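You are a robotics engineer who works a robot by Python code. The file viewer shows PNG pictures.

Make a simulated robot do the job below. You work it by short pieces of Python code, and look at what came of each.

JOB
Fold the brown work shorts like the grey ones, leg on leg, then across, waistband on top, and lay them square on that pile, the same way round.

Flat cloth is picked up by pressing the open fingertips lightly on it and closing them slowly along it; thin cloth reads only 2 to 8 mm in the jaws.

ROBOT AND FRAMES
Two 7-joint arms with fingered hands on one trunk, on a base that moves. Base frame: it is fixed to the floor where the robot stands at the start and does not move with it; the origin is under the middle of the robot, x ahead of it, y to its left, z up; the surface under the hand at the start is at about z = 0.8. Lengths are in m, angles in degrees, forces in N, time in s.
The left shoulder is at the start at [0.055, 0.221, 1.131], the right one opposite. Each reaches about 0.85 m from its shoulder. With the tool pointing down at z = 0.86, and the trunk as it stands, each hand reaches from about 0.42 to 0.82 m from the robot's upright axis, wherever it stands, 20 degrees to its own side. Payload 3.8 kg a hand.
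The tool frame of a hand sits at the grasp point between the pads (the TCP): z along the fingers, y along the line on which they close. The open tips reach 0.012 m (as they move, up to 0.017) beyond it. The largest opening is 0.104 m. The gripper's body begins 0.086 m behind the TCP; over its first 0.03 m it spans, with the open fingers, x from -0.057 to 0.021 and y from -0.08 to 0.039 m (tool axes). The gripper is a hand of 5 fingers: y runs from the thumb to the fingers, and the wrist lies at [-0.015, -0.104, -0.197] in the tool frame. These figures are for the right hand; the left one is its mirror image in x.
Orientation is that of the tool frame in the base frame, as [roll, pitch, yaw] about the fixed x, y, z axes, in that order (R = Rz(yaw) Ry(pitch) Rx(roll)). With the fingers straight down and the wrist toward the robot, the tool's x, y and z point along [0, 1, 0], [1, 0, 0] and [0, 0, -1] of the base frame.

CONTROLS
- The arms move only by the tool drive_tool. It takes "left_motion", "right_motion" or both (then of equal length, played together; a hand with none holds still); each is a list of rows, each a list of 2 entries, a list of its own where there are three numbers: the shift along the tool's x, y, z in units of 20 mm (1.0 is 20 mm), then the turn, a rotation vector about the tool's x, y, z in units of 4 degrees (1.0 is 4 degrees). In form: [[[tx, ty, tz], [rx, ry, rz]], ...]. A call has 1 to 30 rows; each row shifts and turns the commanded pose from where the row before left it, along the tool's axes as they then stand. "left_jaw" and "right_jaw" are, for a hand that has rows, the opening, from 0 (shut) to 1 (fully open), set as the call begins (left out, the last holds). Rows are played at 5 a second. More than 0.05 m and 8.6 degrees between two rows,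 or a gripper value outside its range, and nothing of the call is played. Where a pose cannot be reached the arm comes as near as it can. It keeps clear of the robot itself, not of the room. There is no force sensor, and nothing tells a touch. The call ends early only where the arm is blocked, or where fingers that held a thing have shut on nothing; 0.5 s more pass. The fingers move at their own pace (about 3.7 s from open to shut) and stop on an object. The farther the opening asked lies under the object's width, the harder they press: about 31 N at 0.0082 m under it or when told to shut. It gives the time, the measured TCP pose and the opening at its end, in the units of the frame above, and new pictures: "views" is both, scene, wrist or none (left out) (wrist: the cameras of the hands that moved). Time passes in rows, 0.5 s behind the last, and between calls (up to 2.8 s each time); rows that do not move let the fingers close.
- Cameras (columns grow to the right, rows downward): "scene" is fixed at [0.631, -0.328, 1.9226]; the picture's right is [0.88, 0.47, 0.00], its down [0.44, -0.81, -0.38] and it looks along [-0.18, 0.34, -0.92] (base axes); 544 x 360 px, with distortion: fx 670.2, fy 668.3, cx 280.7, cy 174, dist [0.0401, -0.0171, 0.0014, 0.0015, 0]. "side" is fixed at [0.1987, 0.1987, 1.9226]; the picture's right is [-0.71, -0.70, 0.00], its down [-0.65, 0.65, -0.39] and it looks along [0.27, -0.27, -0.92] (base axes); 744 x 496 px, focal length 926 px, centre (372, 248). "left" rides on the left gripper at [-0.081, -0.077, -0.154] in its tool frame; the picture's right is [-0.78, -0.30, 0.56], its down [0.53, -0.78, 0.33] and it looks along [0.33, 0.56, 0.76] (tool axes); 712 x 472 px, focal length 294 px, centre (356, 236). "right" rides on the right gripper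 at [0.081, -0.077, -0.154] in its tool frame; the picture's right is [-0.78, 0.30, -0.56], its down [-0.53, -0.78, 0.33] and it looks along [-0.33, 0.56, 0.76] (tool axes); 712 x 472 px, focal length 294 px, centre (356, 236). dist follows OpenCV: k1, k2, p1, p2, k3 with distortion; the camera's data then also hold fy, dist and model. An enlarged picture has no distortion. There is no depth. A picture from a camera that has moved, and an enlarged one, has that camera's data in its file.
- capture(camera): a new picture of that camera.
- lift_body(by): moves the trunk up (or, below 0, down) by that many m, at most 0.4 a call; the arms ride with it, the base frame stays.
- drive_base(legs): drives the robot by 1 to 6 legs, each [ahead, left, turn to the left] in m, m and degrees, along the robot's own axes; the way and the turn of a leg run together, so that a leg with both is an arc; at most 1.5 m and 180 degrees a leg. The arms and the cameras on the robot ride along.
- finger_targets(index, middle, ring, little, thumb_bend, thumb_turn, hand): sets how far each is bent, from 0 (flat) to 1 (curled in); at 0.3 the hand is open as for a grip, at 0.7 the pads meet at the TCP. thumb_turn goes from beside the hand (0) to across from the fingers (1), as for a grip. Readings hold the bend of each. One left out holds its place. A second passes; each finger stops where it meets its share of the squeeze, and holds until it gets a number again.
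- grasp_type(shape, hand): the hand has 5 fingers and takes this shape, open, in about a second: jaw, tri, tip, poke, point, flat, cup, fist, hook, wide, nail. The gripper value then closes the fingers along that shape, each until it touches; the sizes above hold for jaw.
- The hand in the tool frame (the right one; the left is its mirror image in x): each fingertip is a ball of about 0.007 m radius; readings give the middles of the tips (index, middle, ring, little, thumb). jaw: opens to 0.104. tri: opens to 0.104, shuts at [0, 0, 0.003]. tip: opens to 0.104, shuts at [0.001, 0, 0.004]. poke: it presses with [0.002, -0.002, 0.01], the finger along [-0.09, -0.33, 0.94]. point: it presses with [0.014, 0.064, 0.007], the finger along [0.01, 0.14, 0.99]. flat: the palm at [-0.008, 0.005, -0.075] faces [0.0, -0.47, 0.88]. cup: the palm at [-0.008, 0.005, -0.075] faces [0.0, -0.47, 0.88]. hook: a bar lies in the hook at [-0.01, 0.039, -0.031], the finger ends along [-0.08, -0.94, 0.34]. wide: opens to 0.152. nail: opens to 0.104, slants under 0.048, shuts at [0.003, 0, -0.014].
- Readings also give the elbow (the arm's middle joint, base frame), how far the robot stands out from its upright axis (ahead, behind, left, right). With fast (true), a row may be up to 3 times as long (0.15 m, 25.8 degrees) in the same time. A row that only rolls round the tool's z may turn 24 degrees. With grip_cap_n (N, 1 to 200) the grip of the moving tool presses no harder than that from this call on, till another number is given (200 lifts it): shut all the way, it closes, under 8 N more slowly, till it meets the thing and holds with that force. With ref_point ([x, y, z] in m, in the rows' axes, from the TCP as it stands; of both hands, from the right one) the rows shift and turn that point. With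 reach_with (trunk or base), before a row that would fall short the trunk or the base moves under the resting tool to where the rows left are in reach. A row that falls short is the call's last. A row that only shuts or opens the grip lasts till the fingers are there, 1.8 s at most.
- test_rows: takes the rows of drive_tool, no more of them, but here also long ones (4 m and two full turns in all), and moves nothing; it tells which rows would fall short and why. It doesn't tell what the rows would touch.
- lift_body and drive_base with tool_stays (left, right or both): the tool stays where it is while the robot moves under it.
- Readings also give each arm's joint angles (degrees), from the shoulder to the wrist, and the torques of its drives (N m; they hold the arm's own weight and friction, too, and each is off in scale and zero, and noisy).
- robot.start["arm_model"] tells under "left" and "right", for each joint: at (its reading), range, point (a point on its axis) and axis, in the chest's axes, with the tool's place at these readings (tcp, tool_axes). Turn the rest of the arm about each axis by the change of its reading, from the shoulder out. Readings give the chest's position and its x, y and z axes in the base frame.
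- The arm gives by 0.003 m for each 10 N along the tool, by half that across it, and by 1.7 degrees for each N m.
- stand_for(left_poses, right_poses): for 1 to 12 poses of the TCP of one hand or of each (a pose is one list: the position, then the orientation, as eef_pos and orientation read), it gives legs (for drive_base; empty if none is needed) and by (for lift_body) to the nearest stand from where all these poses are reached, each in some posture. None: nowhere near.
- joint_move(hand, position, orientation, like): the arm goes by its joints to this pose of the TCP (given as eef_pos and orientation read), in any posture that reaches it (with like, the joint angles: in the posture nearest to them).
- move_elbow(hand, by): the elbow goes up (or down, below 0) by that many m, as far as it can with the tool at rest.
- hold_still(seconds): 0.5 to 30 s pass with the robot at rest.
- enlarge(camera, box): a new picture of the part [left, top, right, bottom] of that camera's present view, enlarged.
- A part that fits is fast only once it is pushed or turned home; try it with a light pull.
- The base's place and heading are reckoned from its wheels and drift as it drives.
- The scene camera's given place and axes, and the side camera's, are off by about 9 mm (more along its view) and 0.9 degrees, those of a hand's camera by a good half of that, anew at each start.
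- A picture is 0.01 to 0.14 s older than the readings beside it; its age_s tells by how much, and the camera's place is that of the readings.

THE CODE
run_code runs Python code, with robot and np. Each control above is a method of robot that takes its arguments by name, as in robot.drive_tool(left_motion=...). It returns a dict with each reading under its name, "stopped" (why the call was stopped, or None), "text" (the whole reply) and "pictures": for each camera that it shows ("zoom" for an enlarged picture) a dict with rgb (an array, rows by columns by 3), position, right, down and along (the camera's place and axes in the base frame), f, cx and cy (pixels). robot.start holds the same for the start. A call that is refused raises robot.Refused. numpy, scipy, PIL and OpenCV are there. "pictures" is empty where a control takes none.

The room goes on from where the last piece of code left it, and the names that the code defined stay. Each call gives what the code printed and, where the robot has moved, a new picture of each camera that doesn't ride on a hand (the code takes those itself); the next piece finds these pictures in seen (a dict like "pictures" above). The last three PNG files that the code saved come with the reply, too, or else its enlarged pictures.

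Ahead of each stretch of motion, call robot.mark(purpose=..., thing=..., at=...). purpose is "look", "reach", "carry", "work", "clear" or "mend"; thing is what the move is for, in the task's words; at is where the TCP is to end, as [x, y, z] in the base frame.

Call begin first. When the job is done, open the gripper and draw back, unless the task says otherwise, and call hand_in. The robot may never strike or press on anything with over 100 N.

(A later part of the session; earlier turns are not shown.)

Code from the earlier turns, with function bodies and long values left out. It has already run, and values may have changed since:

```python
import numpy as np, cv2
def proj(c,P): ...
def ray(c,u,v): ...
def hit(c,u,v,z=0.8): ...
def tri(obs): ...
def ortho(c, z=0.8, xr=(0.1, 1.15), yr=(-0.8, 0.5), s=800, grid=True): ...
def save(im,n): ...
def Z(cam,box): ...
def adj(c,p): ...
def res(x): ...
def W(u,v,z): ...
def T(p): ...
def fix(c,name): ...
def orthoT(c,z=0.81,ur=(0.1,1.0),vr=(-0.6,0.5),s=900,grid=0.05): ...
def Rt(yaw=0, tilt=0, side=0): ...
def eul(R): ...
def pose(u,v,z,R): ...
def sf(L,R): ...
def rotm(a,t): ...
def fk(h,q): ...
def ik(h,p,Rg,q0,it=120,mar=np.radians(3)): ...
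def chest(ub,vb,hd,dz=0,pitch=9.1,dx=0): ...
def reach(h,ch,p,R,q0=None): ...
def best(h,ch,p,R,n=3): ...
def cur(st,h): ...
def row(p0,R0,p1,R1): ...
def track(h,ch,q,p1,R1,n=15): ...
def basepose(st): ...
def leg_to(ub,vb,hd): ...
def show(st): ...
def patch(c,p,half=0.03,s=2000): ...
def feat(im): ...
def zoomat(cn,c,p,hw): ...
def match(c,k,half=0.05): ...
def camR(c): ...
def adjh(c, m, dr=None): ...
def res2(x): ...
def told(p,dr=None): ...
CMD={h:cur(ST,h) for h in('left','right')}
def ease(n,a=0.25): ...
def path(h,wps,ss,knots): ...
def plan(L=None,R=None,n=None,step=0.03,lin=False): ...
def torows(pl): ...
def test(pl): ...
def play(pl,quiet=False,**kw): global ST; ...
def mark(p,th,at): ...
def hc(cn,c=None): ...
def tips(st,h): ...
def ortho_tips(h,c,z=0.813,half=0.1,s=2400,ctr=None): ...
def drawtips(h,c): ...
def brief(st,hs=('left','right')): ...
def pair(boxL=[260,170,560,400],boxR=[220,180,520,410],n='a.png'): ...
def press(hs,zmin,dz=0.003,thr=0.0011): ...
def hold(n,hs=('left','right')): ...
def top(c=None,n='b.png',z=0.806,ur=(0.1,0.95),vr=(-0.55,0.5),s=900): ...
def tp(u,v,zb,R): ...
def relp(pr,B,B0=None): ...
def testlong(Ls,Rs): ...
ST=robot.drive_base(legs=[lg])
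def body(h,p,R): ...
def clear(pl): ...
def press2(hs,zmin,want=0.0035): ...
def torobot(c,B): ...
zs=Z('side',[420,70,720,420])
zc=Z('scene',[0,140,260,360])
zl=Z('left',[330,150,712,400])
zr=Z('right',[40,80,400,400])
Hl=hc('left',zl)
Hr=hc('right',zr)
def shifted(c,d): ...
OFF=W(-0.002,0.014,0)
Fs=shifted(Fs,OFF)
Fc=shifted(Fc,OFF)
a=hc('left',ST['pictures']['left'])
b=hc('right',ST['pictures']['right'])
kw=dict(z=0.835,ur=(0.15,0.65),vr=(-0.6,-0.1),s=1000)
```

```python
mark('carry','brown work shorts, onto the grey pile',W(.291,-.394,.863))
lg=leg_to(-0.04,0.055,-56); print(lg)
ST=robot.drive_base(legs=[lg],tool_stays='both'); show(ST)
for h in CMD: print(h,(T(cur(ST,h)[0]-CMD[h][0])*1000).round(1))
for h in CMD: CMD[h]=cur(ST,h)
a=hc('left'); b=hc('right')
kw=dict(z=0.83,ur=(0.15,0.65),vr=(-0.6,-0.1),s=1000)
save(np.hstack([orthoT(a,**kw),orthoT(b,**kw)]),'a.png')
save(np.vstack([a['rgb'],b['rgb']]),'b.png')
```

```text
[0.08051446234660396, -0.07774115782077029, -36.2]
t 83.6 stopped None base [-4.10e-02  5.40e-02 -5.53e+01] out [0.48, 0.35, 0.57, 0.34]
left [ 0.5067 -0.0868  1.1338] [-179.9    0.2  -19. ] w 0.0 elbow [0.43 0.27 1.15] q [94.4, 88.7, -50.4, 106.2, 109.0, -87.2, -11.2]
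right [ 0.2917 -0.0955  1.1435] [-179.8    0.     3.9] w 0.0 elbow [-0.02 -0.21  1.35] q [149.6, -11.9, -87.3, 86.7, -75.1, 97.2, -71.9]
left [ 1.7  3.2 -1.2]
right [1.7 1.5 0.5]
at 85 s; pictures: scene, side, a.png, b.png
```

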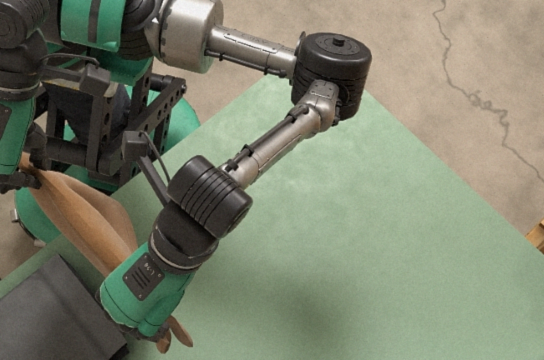

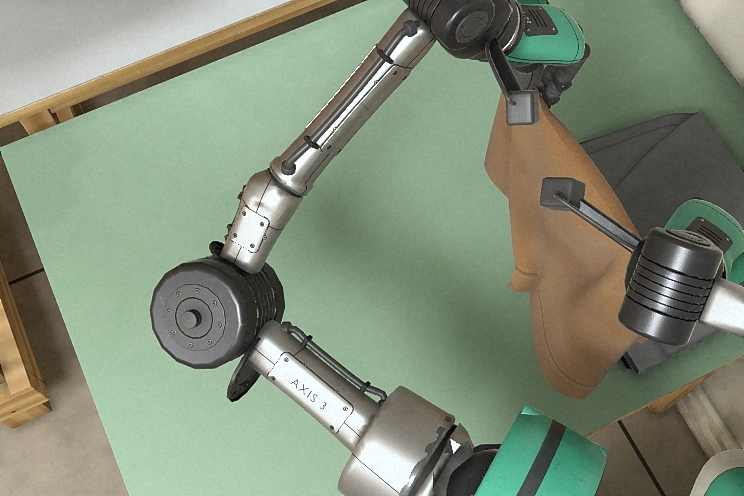

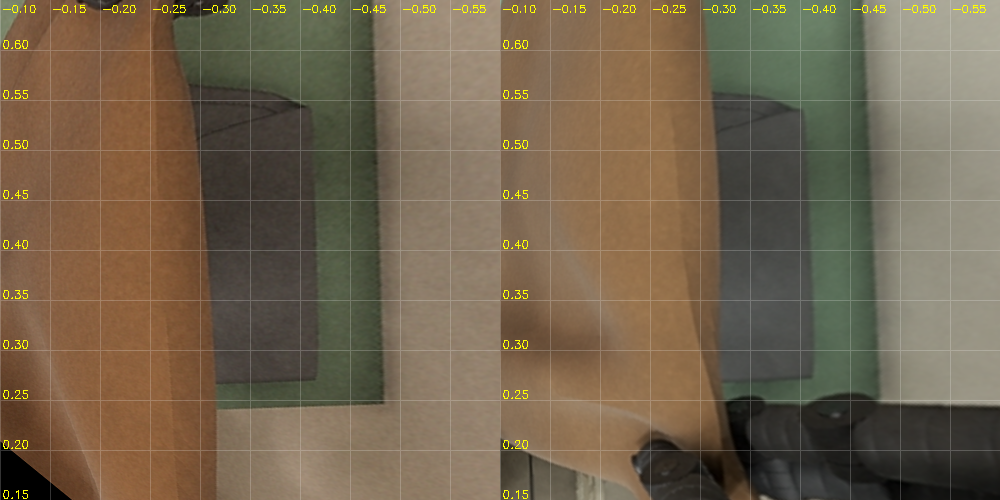

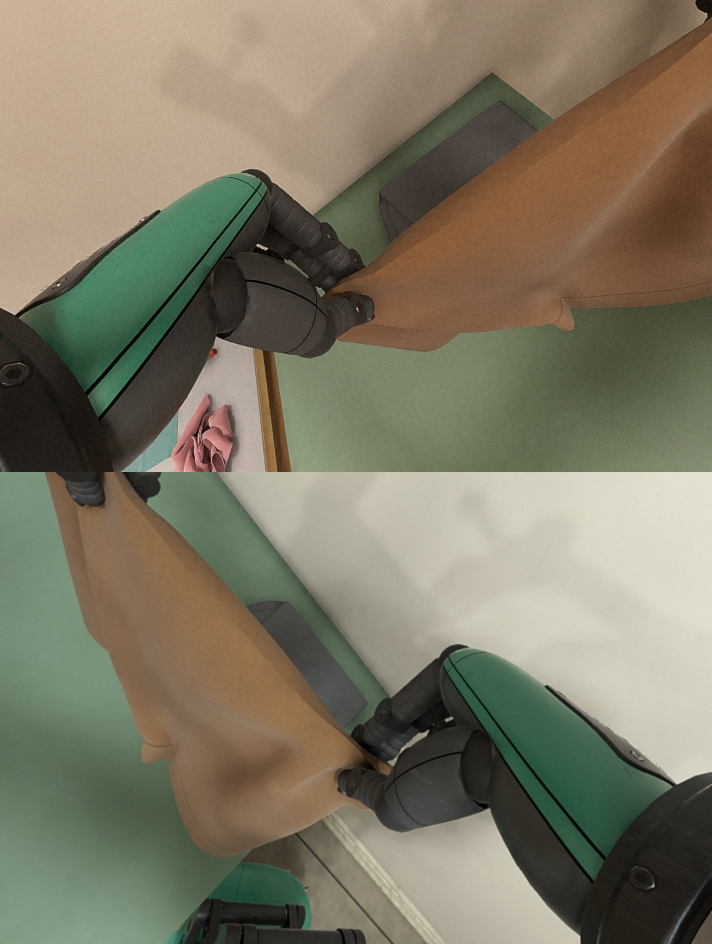

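```python
Lp=[(W(.511,-.165,1.024),Rt(-89)),(W(.514,-.272,.945),Rt(-89,-5))]; Rp=[(W(.295,-.174,1.032),Rt(-69)),(W(.297,-.282,.953),Rt(-71,-5))]
pl=plan(L=Lp,R=Rp,step=0.02); t=test(pl); print(len(pl['left']),t,clear(pl).min())
if 'every row' in t:
    play(pl,views='wrist')
    save(np.vstack([ST['pictures']['left']['rgb'],ST['pictures']['right']['rgb']]),'a.png')
    save(Z('side',[480,60,744,420])['rgb'],'b.png'); save(Z('scene',[0,190,220,360])['rgb'],'c.png')
```

```text
18 every row is in reach 0.018
t 89.3 stopped None base [-4.10e-02  5.40e-02 -5.53e+01] out [0.64, 0.35, 0.53, 0.34]
left [ 0.5135 -0.2726  0.945 ] [-175.4   -0.2  -18.4] w 0.0 elbow [0.46 0.13 1.09] q [82.4, 60.2, -64.6, 91.1, 84.7, -68.5, -5.7]
right [ 0.2979 -0.2826  0.953 ] [-1.754e+02  1.000e-01 -2.000e-01] w 0.0 elbow [-0.03 -0.35  1.21] q [115.2, 6.3, -100.0, 96.6, -106.3, 88.7, -73.8]
  err left [-0.5 -0.6  0. ] rot 0.4
  err right [ 0.9 -0.6  0. ] rot 0.5
at 89 s; pictures: scene, side, a.png, b.png, c.png
```

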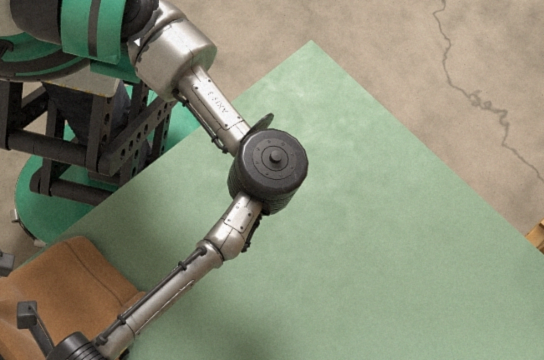

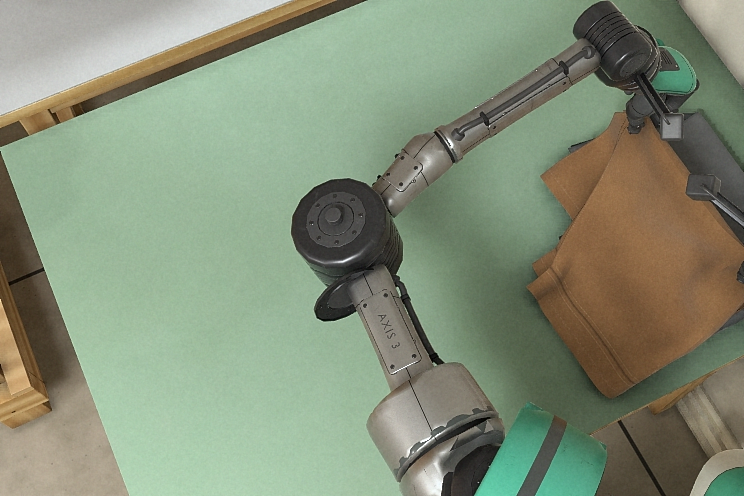

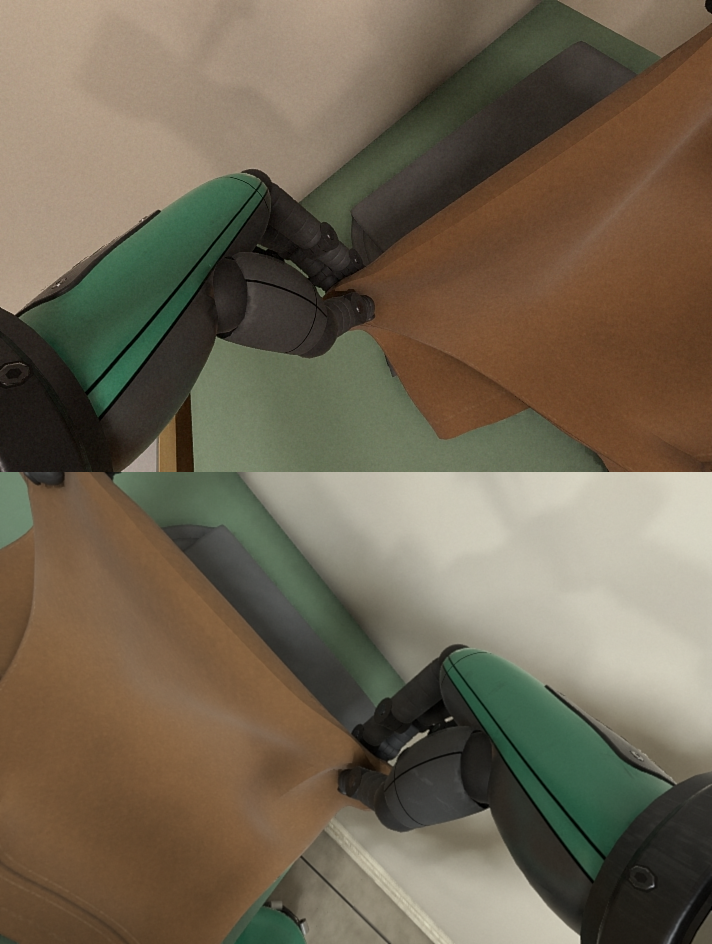

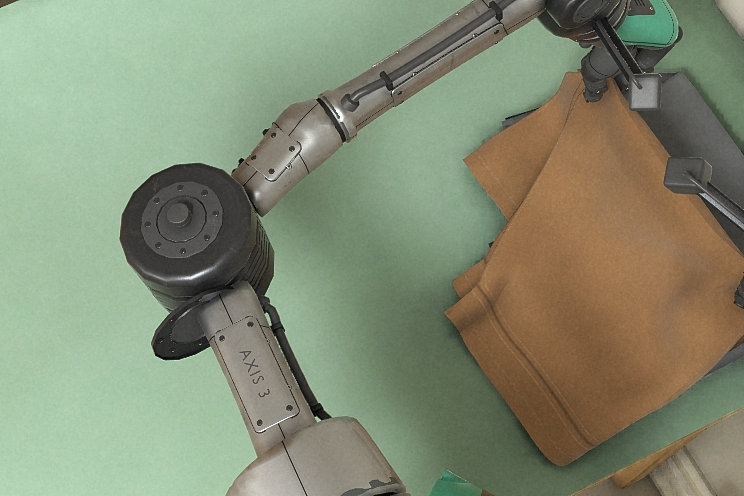

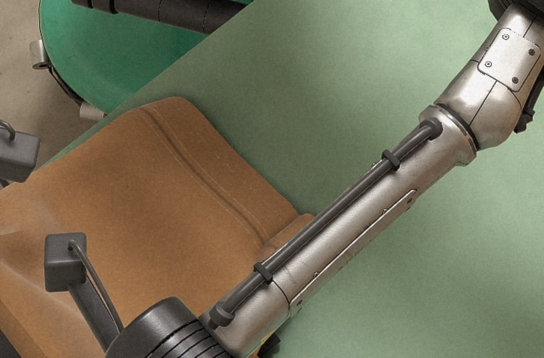

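```python
def piletop(n='a.png',z=0.84):
    zp=fix(Z('side',[500,70,744,420]),'side'); kw=dict(z=z,ur=(0.18,0.62),vr=(-0.56,-0.06),s=1800,grid=0.02)
    im=orthoT(zp,**kw)
    pts=np.array([(0.251,-0.164),(0.443,-0.168),(0.447,-0.205),(0.463,-0.236),(0.538,-0.235),(0.556,-0.246),(0.545,-0.40),(0.528,-0.437),(0.251,-0.437)])
    cv2.polylines(im,[np.stack([(-0.06-pts[:,1])*1800,(0.62-pts[:,0])*1800],1).astype('i4')],True,(0,255,255),1)
    save(im,n)
piletop(z=0.835)
a=hc('left',ST['pictures']['left']); b=hc('right',ST['pictures']['right'])
kw=dict(z=0.83,ur=(0.15,0.65),vr=(-0.6,-0.1),s=1000)
save(np.hstack([orthoT(a,**kw),orthoT(b,**kw)]),'b.png')
for pa,pb in(((352,208),(221,526-472)),):
    p,e=tri([(a,*pa),(b,*pb)]); print(T(p),e)
```

```text
[ 0.52671923 -0.38679556  0.86008836] [0.0033, 0.0033]
at 89 s; pictures: a.png, b.png
```

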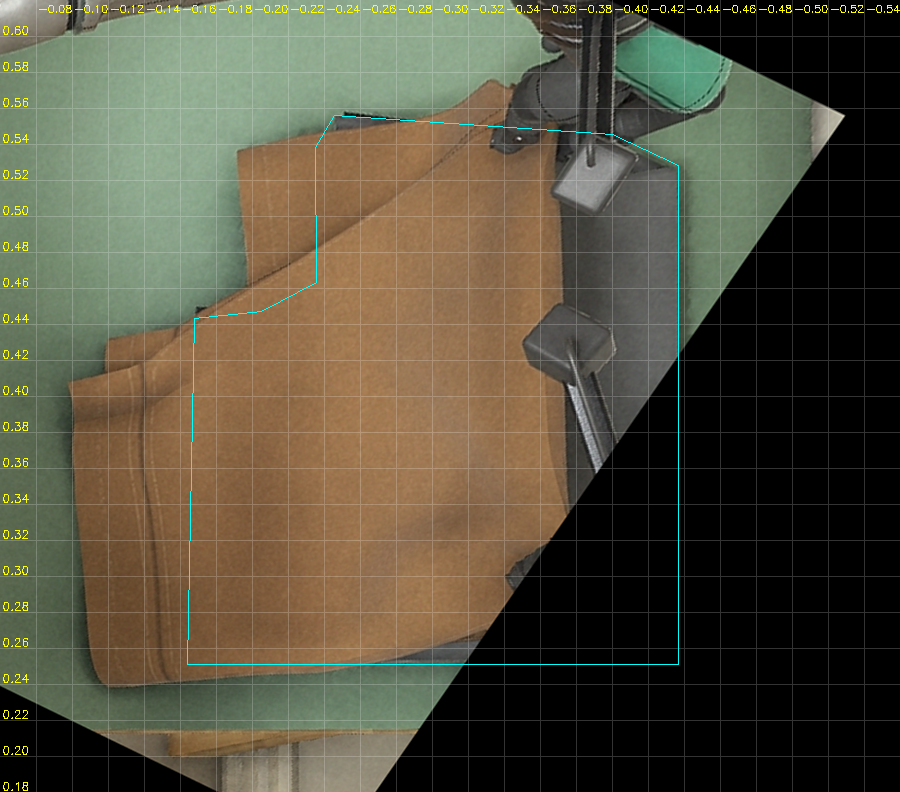

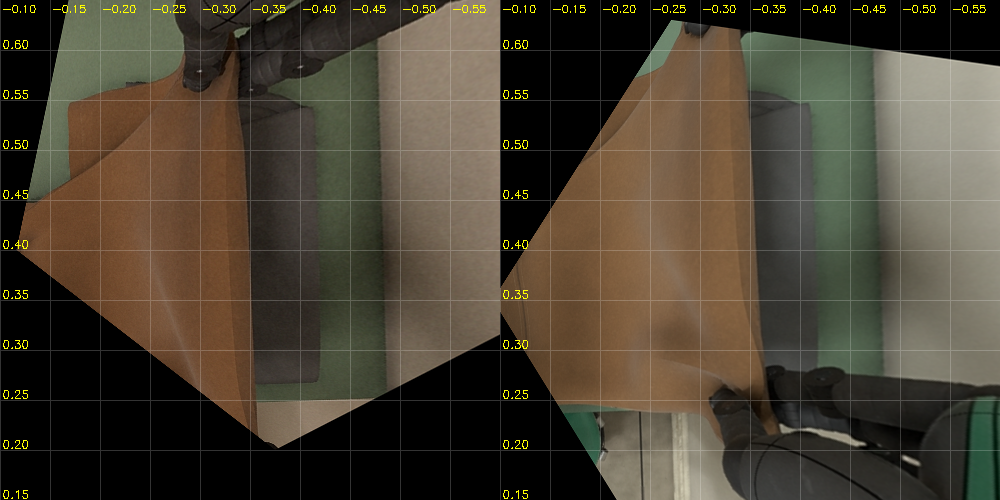

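```python
Lp=[(W(.523,-.372,.870),Rt(-89,-15))]; Rp=[(W(.306,-.380,.879),Rt(-73,-15))]
pl=plan(L=Lp,R=Rp,step=0.016); t=test(pl); print(len(pl['left']),t,clear(pl).min())
if 'every row' in t:
    play(pl,views='wrist'); brief(ST)
    save(np.vstack([ST['pictures']['left']['rgb'],ST['pictures']['right']['rgb']]),'b.png')
    piletop(z=0.845)
    a=hc('left',ST['pictures']['left']); b=hc('right',ST['pictures']['right'])
    kw=dict(z=0.84,ur=(0.15,0.65),vr=(-0.6,-0.1),s=1000)
    save(np.hstack([orthoT(a,**kw),orthoT(b,**kw)]),'c.png')
```

```text
11 every row is in reach 0.008
t 92.0 stopped None base [-4.10e-02  5.40e-02 -5.53e+01] out [0.74, 0.35, 0.41, 0.34]
left [ 0.5217 -0.3728  0.8696] [-1.649e+02 -1.000e-01 -1.820e+01] w 0.0 elbow [ 0.42 -0.02  1.08] q [86.8, 29.8, -71.8, 50.8, 79.8, -71.1, -15.4]
right [ 0.3068 -0.3796  0.8796] [-165.    -0.3   -2.2] w 0.0 elbow [-0.05 -0.37  1.15] q [105.0, 9.9, -103.1, 77.9, -104.2, 77.7, -91.5]
  err left [-1.3 -0.8 -0.4] rot 0.2
  err right [0.8 0.4 0.6] rot 0.4
left cmdz 0.8700 err [-1.3 -0.8 -0.4] rot [ 0.1  0.  -0.2] w 0.0 tipz [4.5, 4.2, 1.2, -12.1, 2.8] tq [18.38, 2.36, 5.03, -0.07, -0.84, 1.15, -0.26]
right cmdz 0.8790 err [0.8 0.4 0.6] rot [ 0.   0.2 -0.3] w 0.0 tipz [5.3, 5.8, 0.9, -11.6, 3.2] tq [17.36, 2.07, 6.2, -1.19, -0.58, 0.98, -0.11]
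at 92 s; pictures: scene, side, b.png, a.png, c.png
```

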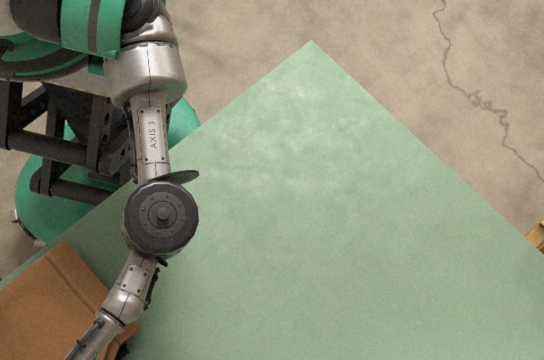

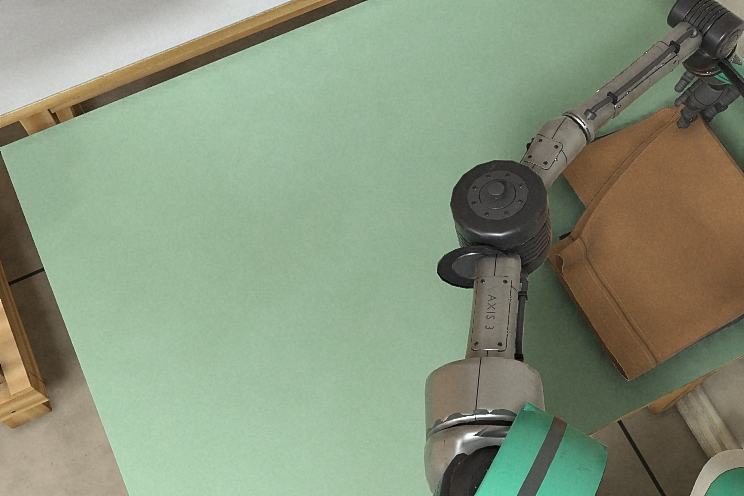

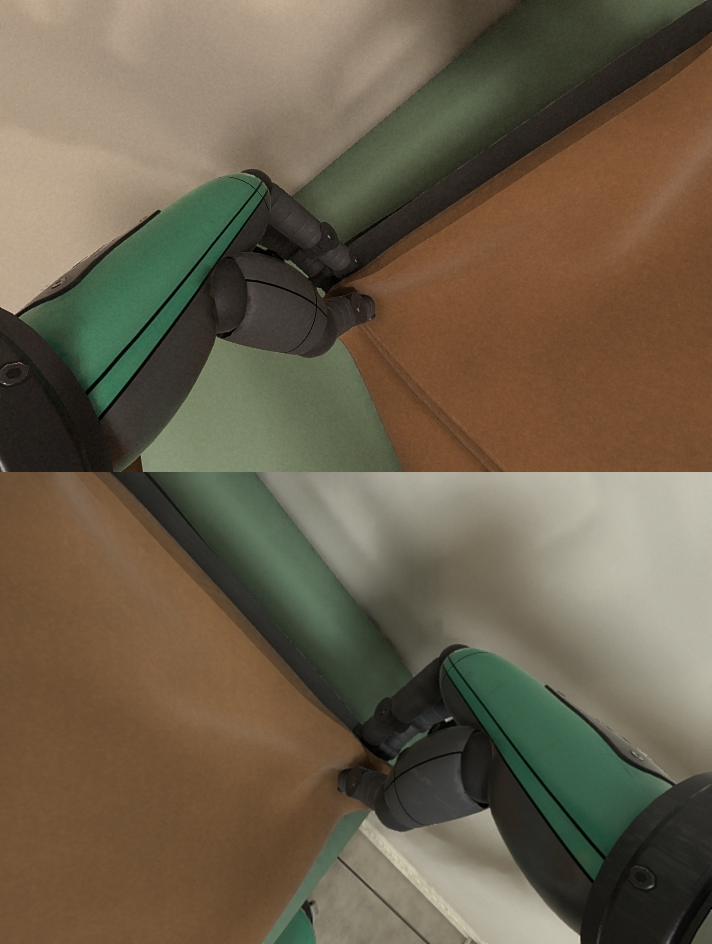

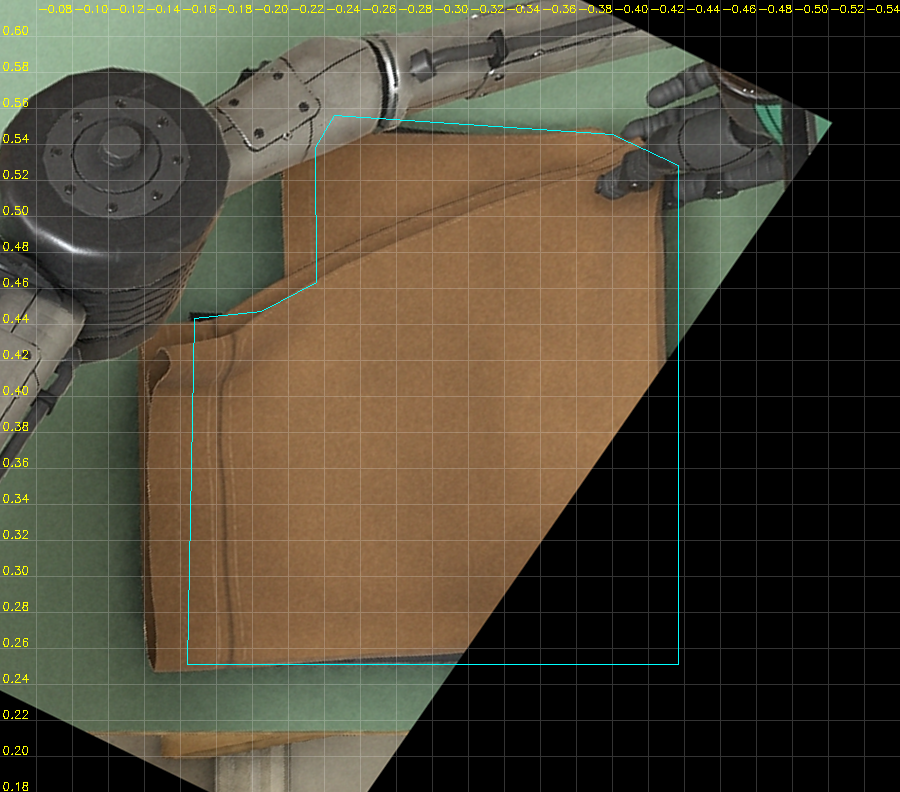

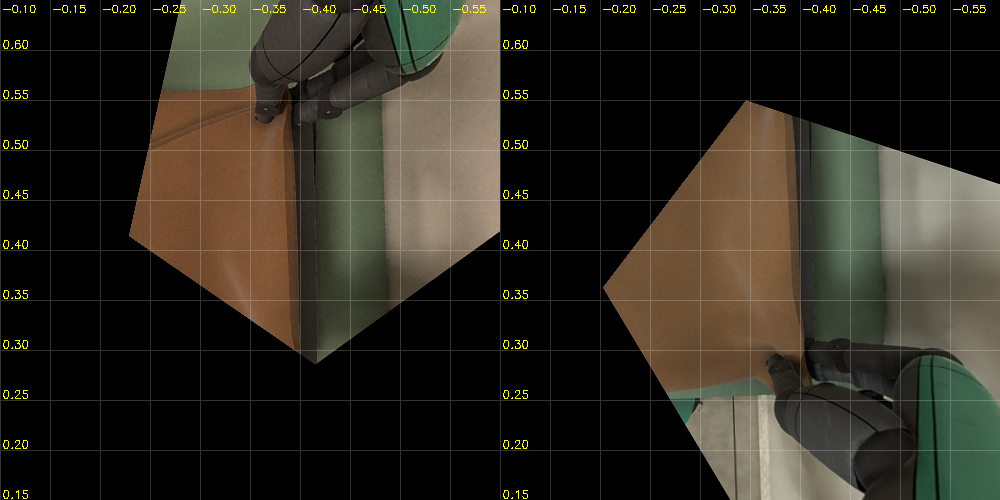

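```python
Lp=[(W(.521,-.395,.858),Rt(-90,-17))]; Rp=[(W(.304,-.397,.867),Rt(-73,-17))]
pl=plan(L=Lp,R=Rp,n=5); t=test(pl); print(len(pl['left']),t,clear(pl).min())
if 'every row' in t:
    play(pl,views='wrist'); brief(ST)
    save(np.vstack([ST['pictures']['left']['rgb'],ST['pictures']['right']['rgb']]),'b.png')
    piletop(z=0.845)
    a=hc('left',ST['pictures']['left']); b=hc('right',ST['pictures']['right'])
    kw=dict(z=0.84,ur=(0.15,0.65),vr=(-0.6,-0.1),s=1000)
    save(np.hstack([orthoT(a,**kw),orthoT(b,**kw)]),'c.png')
```

```text
5 every row is in reach 0.008
t 93.4 stopped None base [-4.10e-02  5.40e-02 -5.53e+01] out [0.76, 0.35, 0.36, 0.34]
left [ 0.5194 -0.3953  0.8586] [-163.2   -0.2  -19.4] w 0.0 elbow [ 0.39 -0.06  1.09] q [88.5, 20.0, -71.9, 35.3, 79.9, -71.1, -22.2]
right [ 0.305  -0.3964  0.8674] [-163.    -0.2   -2.6] w 0.0 elbow [-0.05 -0.37  1.14] q [103.2, 10.1, -103.1, 73.8, -102.9, 76.4, -95.3]
  err left [-1.6 -0.3  0.6] rot 0.3
  err right [1.  0.6 0.4] rot 0.3
left cmdz 0.8580 err [-1.6 -0.3  0.6] rot [-0.2  0.2 -0.1] w 0.0 tipz [4.5, 4.2, 1.2, -12.1, 2.8] tq [20.0, 2.31, 3.52, 0.06, -0.89, 1.33, -0.3]
right cmdz 0.8670 err [1.  0.6 0.4] rot [-0.   0.2  0.1] w 0.0 tipz [5.3, 5.8, 0.9, -11.6, 3.2] tq [17.01, 1.77, 5.69, -1.46, -0.52, 1.03, -0.19]
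at 94 s; pictures: scene, side, b.png, a.png, c.png
```

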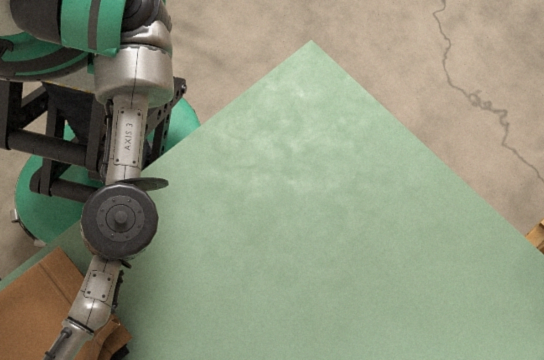

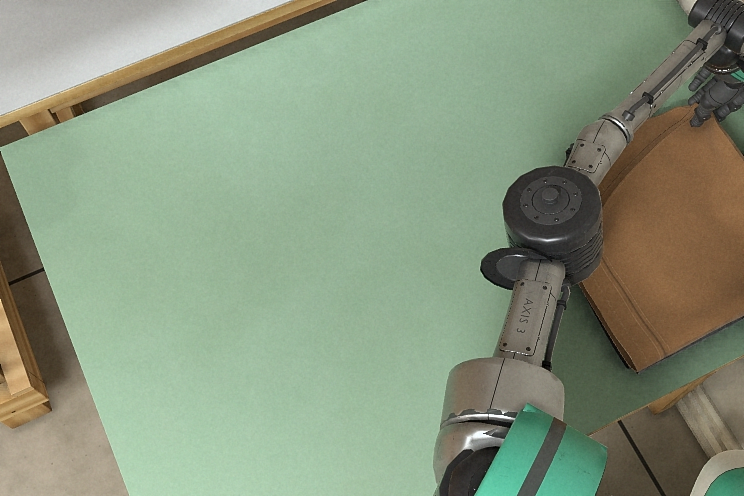

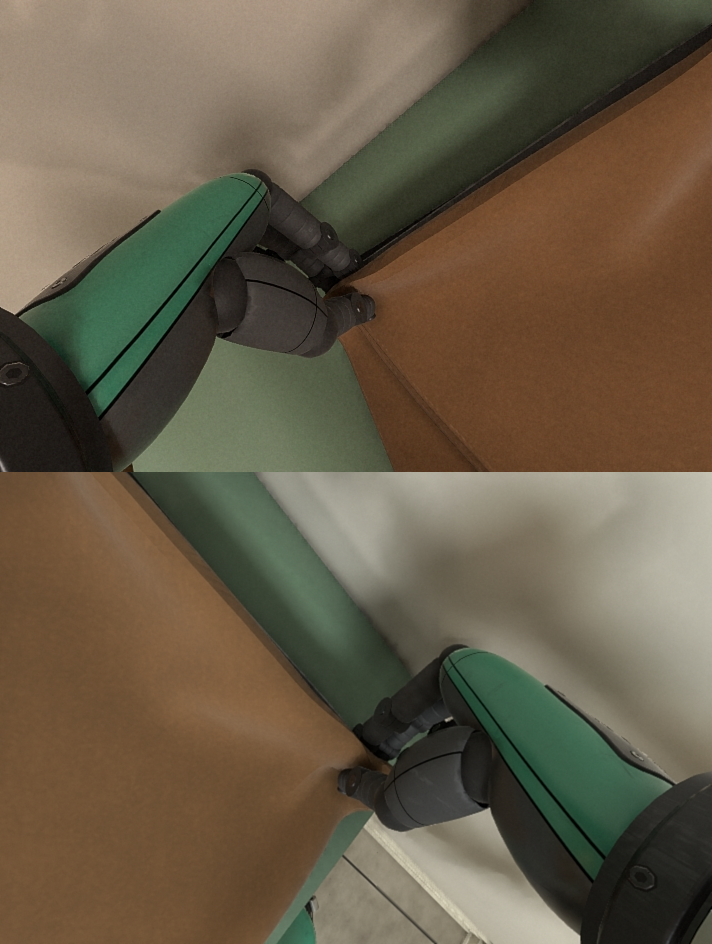

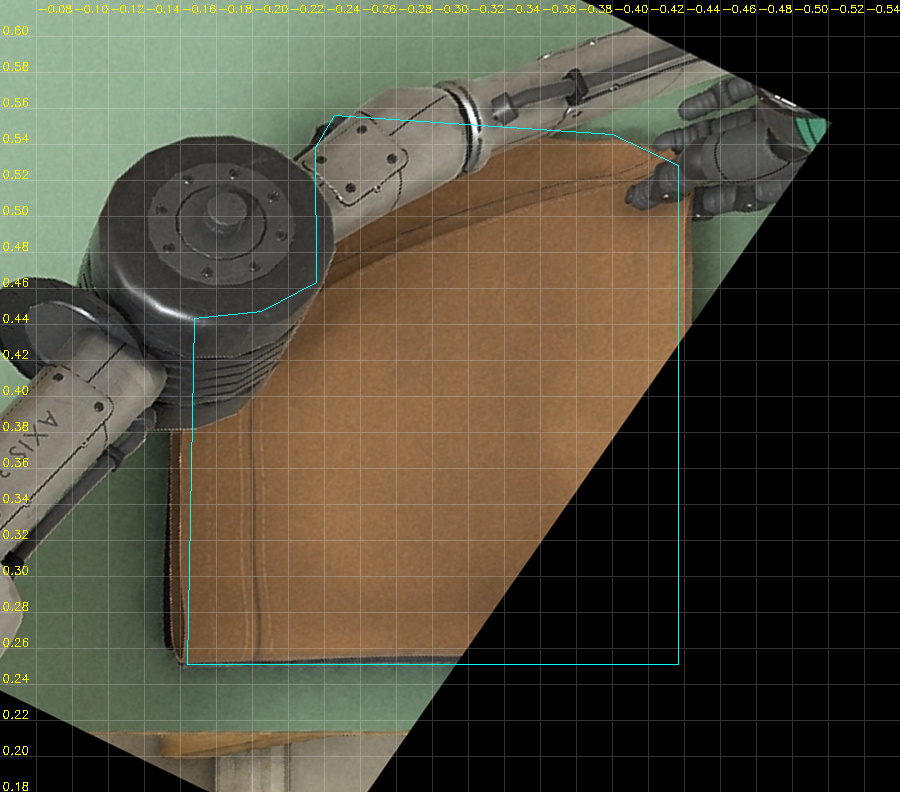

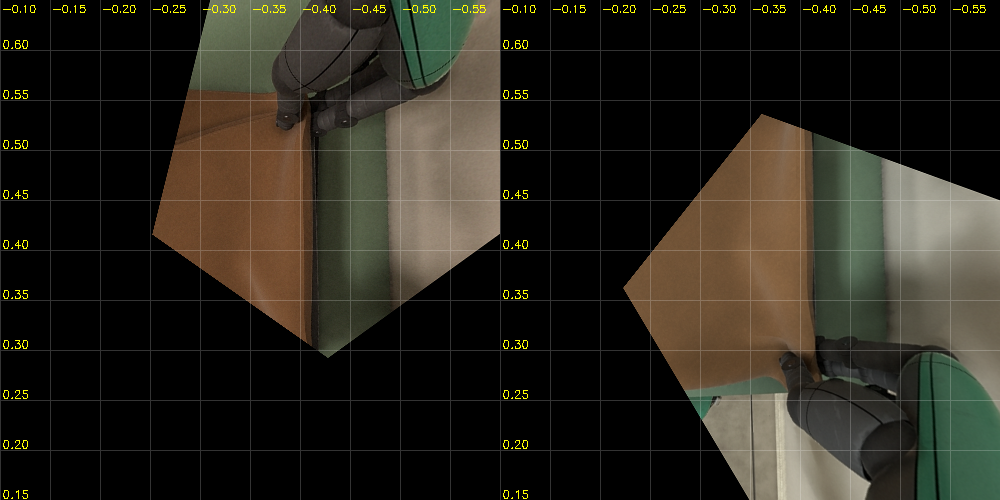

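```python
plA=plan(L=[(W(.521,-.405,.862),Rt(-90,-14))],R=[(W(.303,-.407,.871),Rt(-73,-14))],n=6,lin=True)
keep=dict(CMD)
for h in plA: CMD[h]=plA[h][-1]
plB=plan(L=[(W(.523,-.405,.915),Rt(-88,-5)),(W(.56,-.27,.99),Rt(-75,0))],R=[(W(.30,-.407,.924),Rt(-72,-5)),(W(.275,-.29,1.0),Rt(-60,0))],step=0.025)
CMD.update(keep)
pl={h:plA[h]+plB[h] for h in plA}
t=test(pl); print(len(pl['left']),t,clear(pl).min())
if 'every row' in t:
    mark('clear','brown work shorts on the pile',W(.275,-.29,1.0))
    play(pl,left_jaw=0.42,right_jaw=0.42,views='wrist')
    save(np.vstack([ST['pictures']['left']['rgb'],ST['pictures']['right']['rgb']]),'b.png')
    piletop(z=0.845)
    a=hc('left',ST['pictures']['left']); b=hc('right',ST['pictures']['right'])
    kw=dict(z=0.845,ur=(0.15,0.65),vr=(-0.6,-0.1),s=1000)
    save(np.hstack([orthoT(a,**kw),orthoT(b,**kw)]),'c.png')
```

```text
17 every row is in reach 0.008
t 97.6 stopped None base [-4.10e-02  5.40e-02 -5.53e+01] out [0.68, 0.35, 0.54, 0.34]
left [ 0.5597 -0.2699  0.9902] [-179.9   -0.2   -4.4] w 0.0444 elbow [0.46 0.14 1.11] q [87.1, 62.5, -65.0, 89.1, 80.6, -67.4, 5.3]
right [ 0.2756 -0.2903  1.0003] [-179.9   -0.2   10.7] w 0.0444 elbow [-0.08 -0.37  1.23] q [120.0, 14.6, -97.5, 106.6, -107.9, 86.2, -82.3]
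  err left [-0.3  0.1  0.2] rot 0.2
  err right [ 0.6 -0.3  0.3] rot 0.2
at 98 s; pictures: scene, side, b.png, a.png, c.png
```

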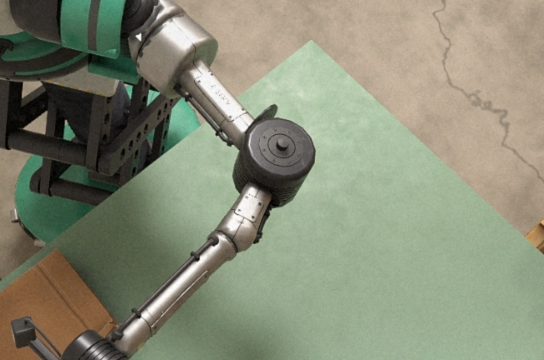

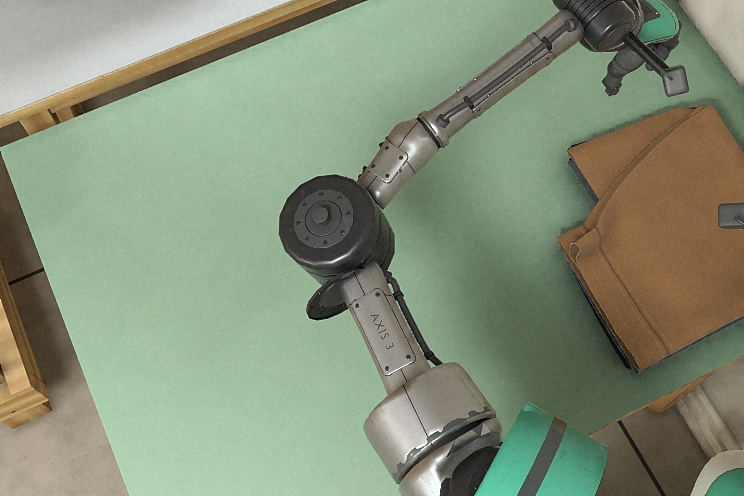

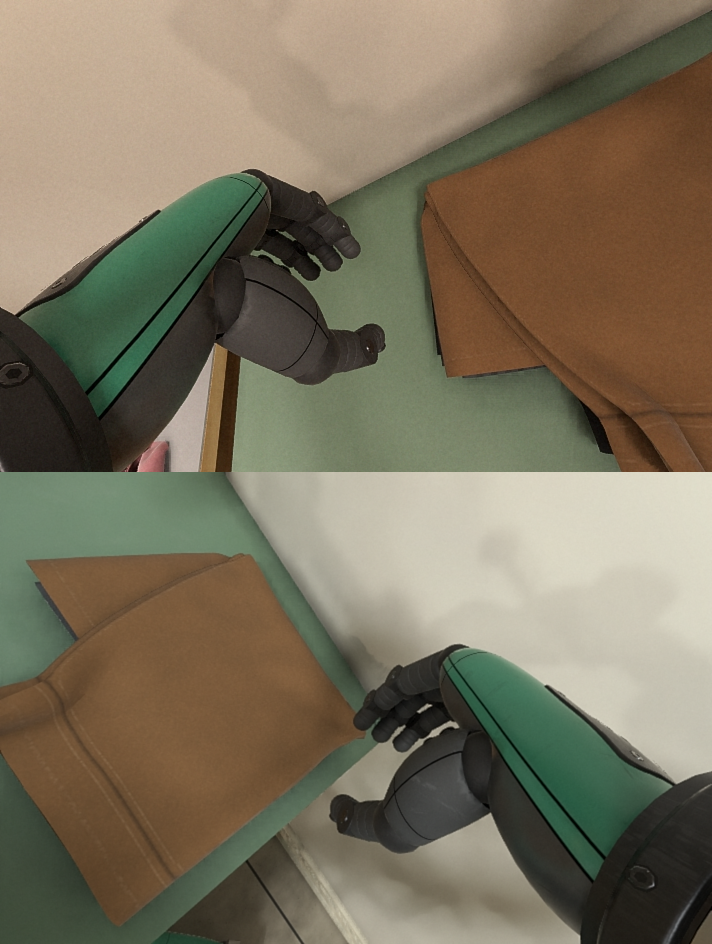

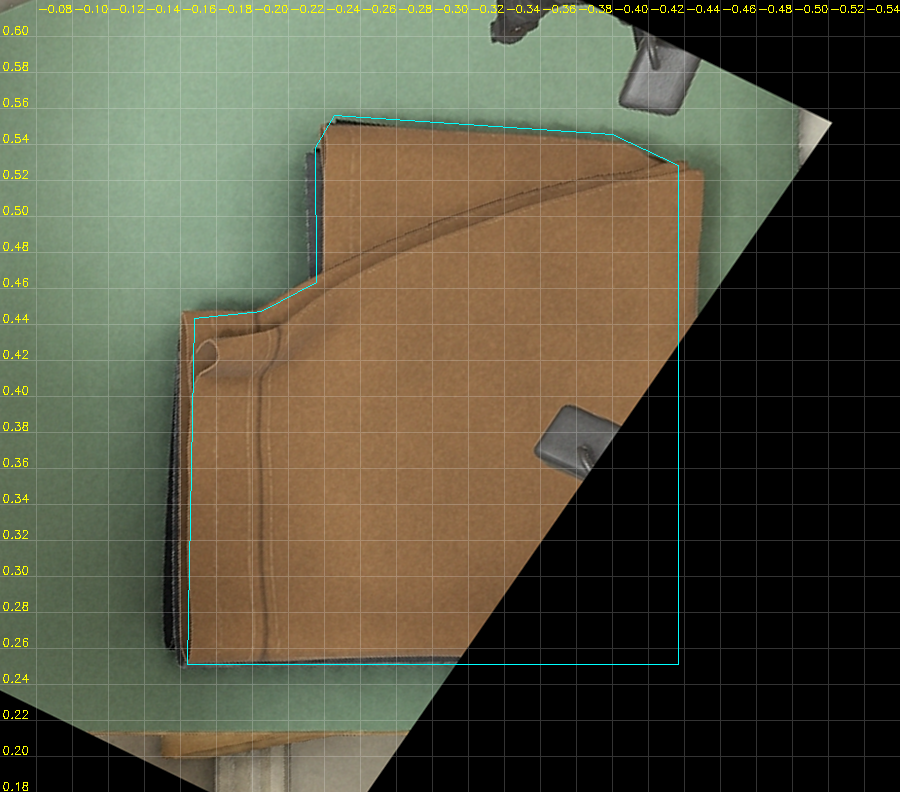

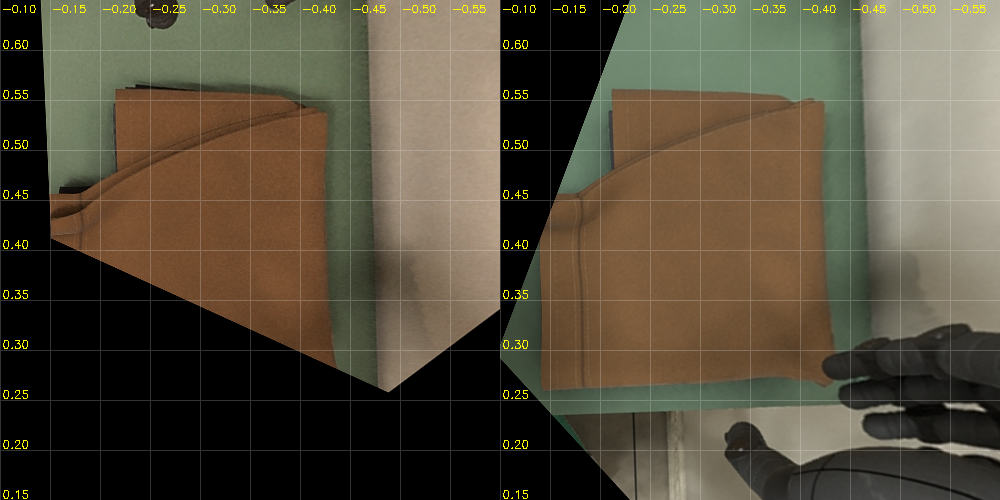

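```python
zs=Z('side',[535,205,659,288]); zl=Z('left',[560,372,712,472]); zr=Z('right',[0,160,150,280]); zc=Z('scene',[20,240,160,360])
save(zs['rgb'],'a.png'); save(np.vstack([zl['rgb'],zr['rgb']]),'b.png'); save(zc['rgb'],'c.png')
```

```text
at 98 s; pictures: a.png, b.png, c.png
```

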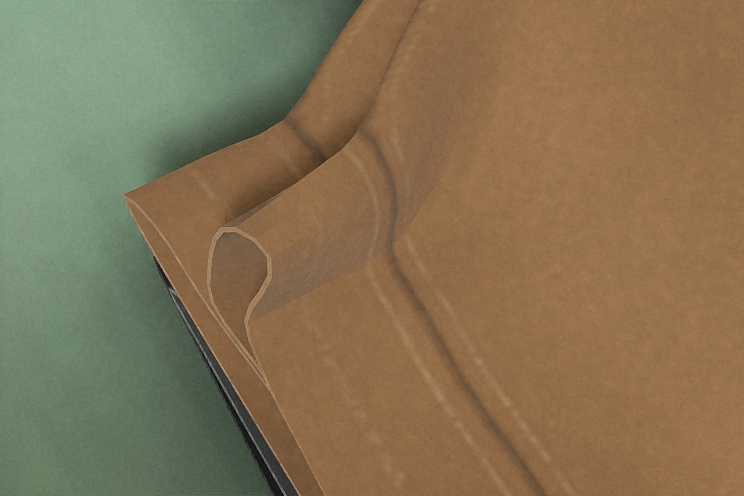

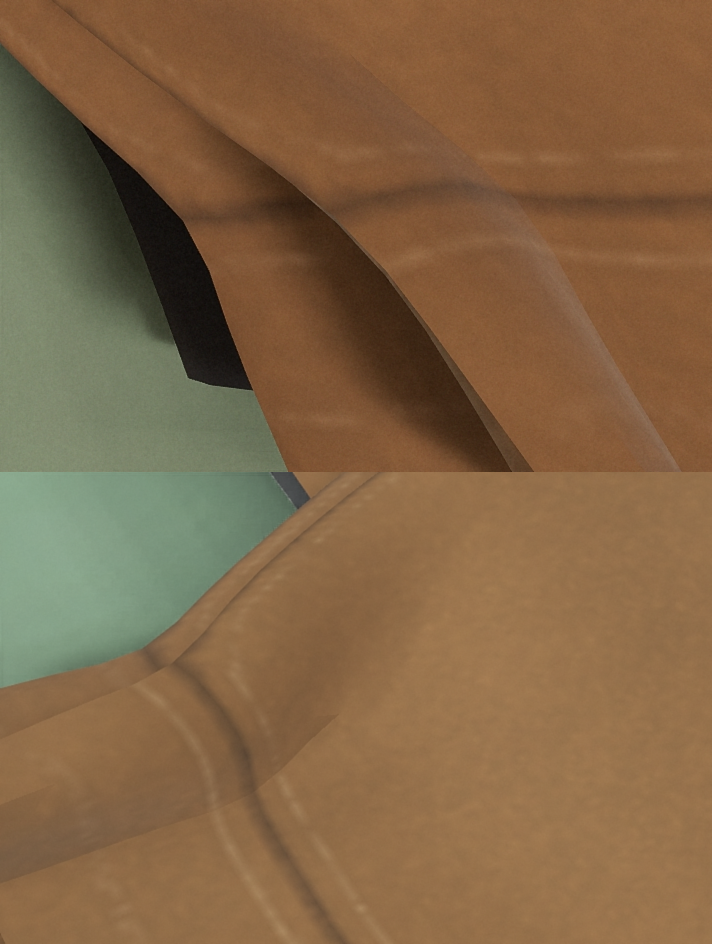

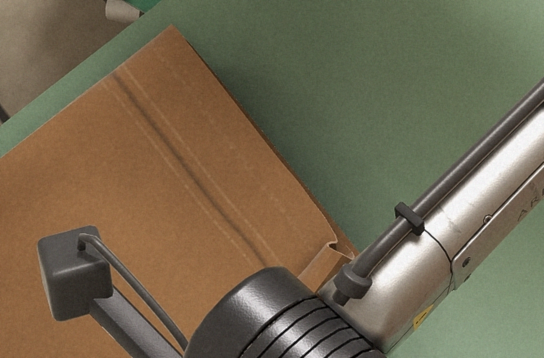

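```python
Hl=hc('left',zl); Hr=hc('right',zr); Fs=fix(zs,'side')
for nme,(s_,l_,r_) in {'base':((393,255),(505,200),(252,318)),'lower end':((287,121),(187,217),(143,180)),'top end':((360,130),(335,212),(172,190))}.items():
    p,e=tri([(Hl,*l_),(Hr,*r_)]); print(nme,T(p).round(4),e,'side at that z',T(hit(Fs,*s_,p[2])).round(4))
    p,e=tri([(Hl,*l_),(Hr,*r_),(shifted(Fs,W(0.012,0.022,0)),*s_)]); print('   3 views',T(p).round(4),e)
Fc=fix(zc,'scene')
p,e=tri([(Fs,232,229),(Fc,330,243)]); print('tip cal',T(p).round(4),e)
p,e=tri([(Fs,126,193),(Fc,357,255)]); print('lower corner cal',T(p).round(4),e)
print(T(Hl['position']),T(Hr['position']))
```

```text
base [ 0.4201 -0.1806  0.8514] [0.0008, 0.0008] side at that z [ 0.4082 -0.2027  0.8514]
   3 views [ 0.4201 -0.1806  0.8516] [0.0008, 0.0008, 0.0001]
lower end [ 0.4565 -0.1781  0.8443] [0.0014, 0.0014] side at that z [ 0.4468 -0.2016  0.8443]
   3 views [ 0.4568 -0.1784  0.8463] [0.0014, 0.0018, 0.0014]
top end [ 0.4404 -0.1813  0.8709] [0.0014, 0.0014] side at that z [ 0.4304 -0.2031  0.8709]
   3 views [ 0.4411 -0.1812  0.871 ] [0.0017, 0.0013, 0.0012]
tip cal [ 0.416  -0.1635  0.8891] [0.0034, 0.0034]
lower corner cal [ 0.4314 -0.1534  0.886 ] [0.0078, 0.0078]
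[ 0.45997167 -0.21421231  1.14541759] [ 0.30715577 -0.18309801  1.15401863]
at 98 s; pictures: none, as the robot has not moved
```

```python
Lp=[(W(.45,-.19,.94),Rt(-84)),(W(.385,-.163,.885),Rt(-88)),(W(.405,-.162,.863),Rt(-88)),(W(.442,-.161,.854),Rt(-88))]
pA=plan(L=Lp[:2],step=0.028); keep=dict(CMD); CMD['left']=pA['left'][-1]
pB=plan(L=Lp[2:],step=0.012); CMD.update(keep)
pl={'left':pA['left']+pB['left']}
t=test(pl); print(len(pl['left']),t,clear(pl).min())
if 'every row' in t and clear(pl).min()>0.005:
    mark('work','waistband corner of the brown shorts, smooth it flat',W(.442,-.161,.854))
    play(pl,left_jaw=0.13,views='wrist'); brief(ST,['left'])
    save(Z('left',[230,170,560,400])['rgb'],'b.png'); piletop(z=0.845)
```

```text
19 every row is in reach 0.038
t 101.8 stopped None base [-4.10e-02  5.40e-02 -5.53e+01] out [0.53, 0.35, 0.58, 0.34]
left [ 0.4421 -0.1615  0.8547] [-179.8   -0.2  -17.1] w 0.0136 elbow [0.43 0.27 1.12] q [66.1, 87.3, -70.6, 122.9, 77.7, -42.8, 5.6]
right [ 0.2756 -0.2903  1.0002] [-179.8   -0.2   10.7] w 0.0444 elbow [-0.08 -0.37  1.23] q [120.0, 14.6, -97.5, 106.6, -107.9, 86.2, -82.3]
  err left [ 0.1 -0.5  0.7] rot 0.4
left cmdz 0.8540 err [ 0.1 -0.5  0.7] rot [ 0.2  0.2 -0.3] w 0.0136 tipz [5.0, 3.1, -0.1, -12.7, 3.0] tq [8.54, 3.2, 6.56, -0.48, 0.11, 0.74, -0.19]
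at 102 s; pictures: scene, side, b.png, a.png
```

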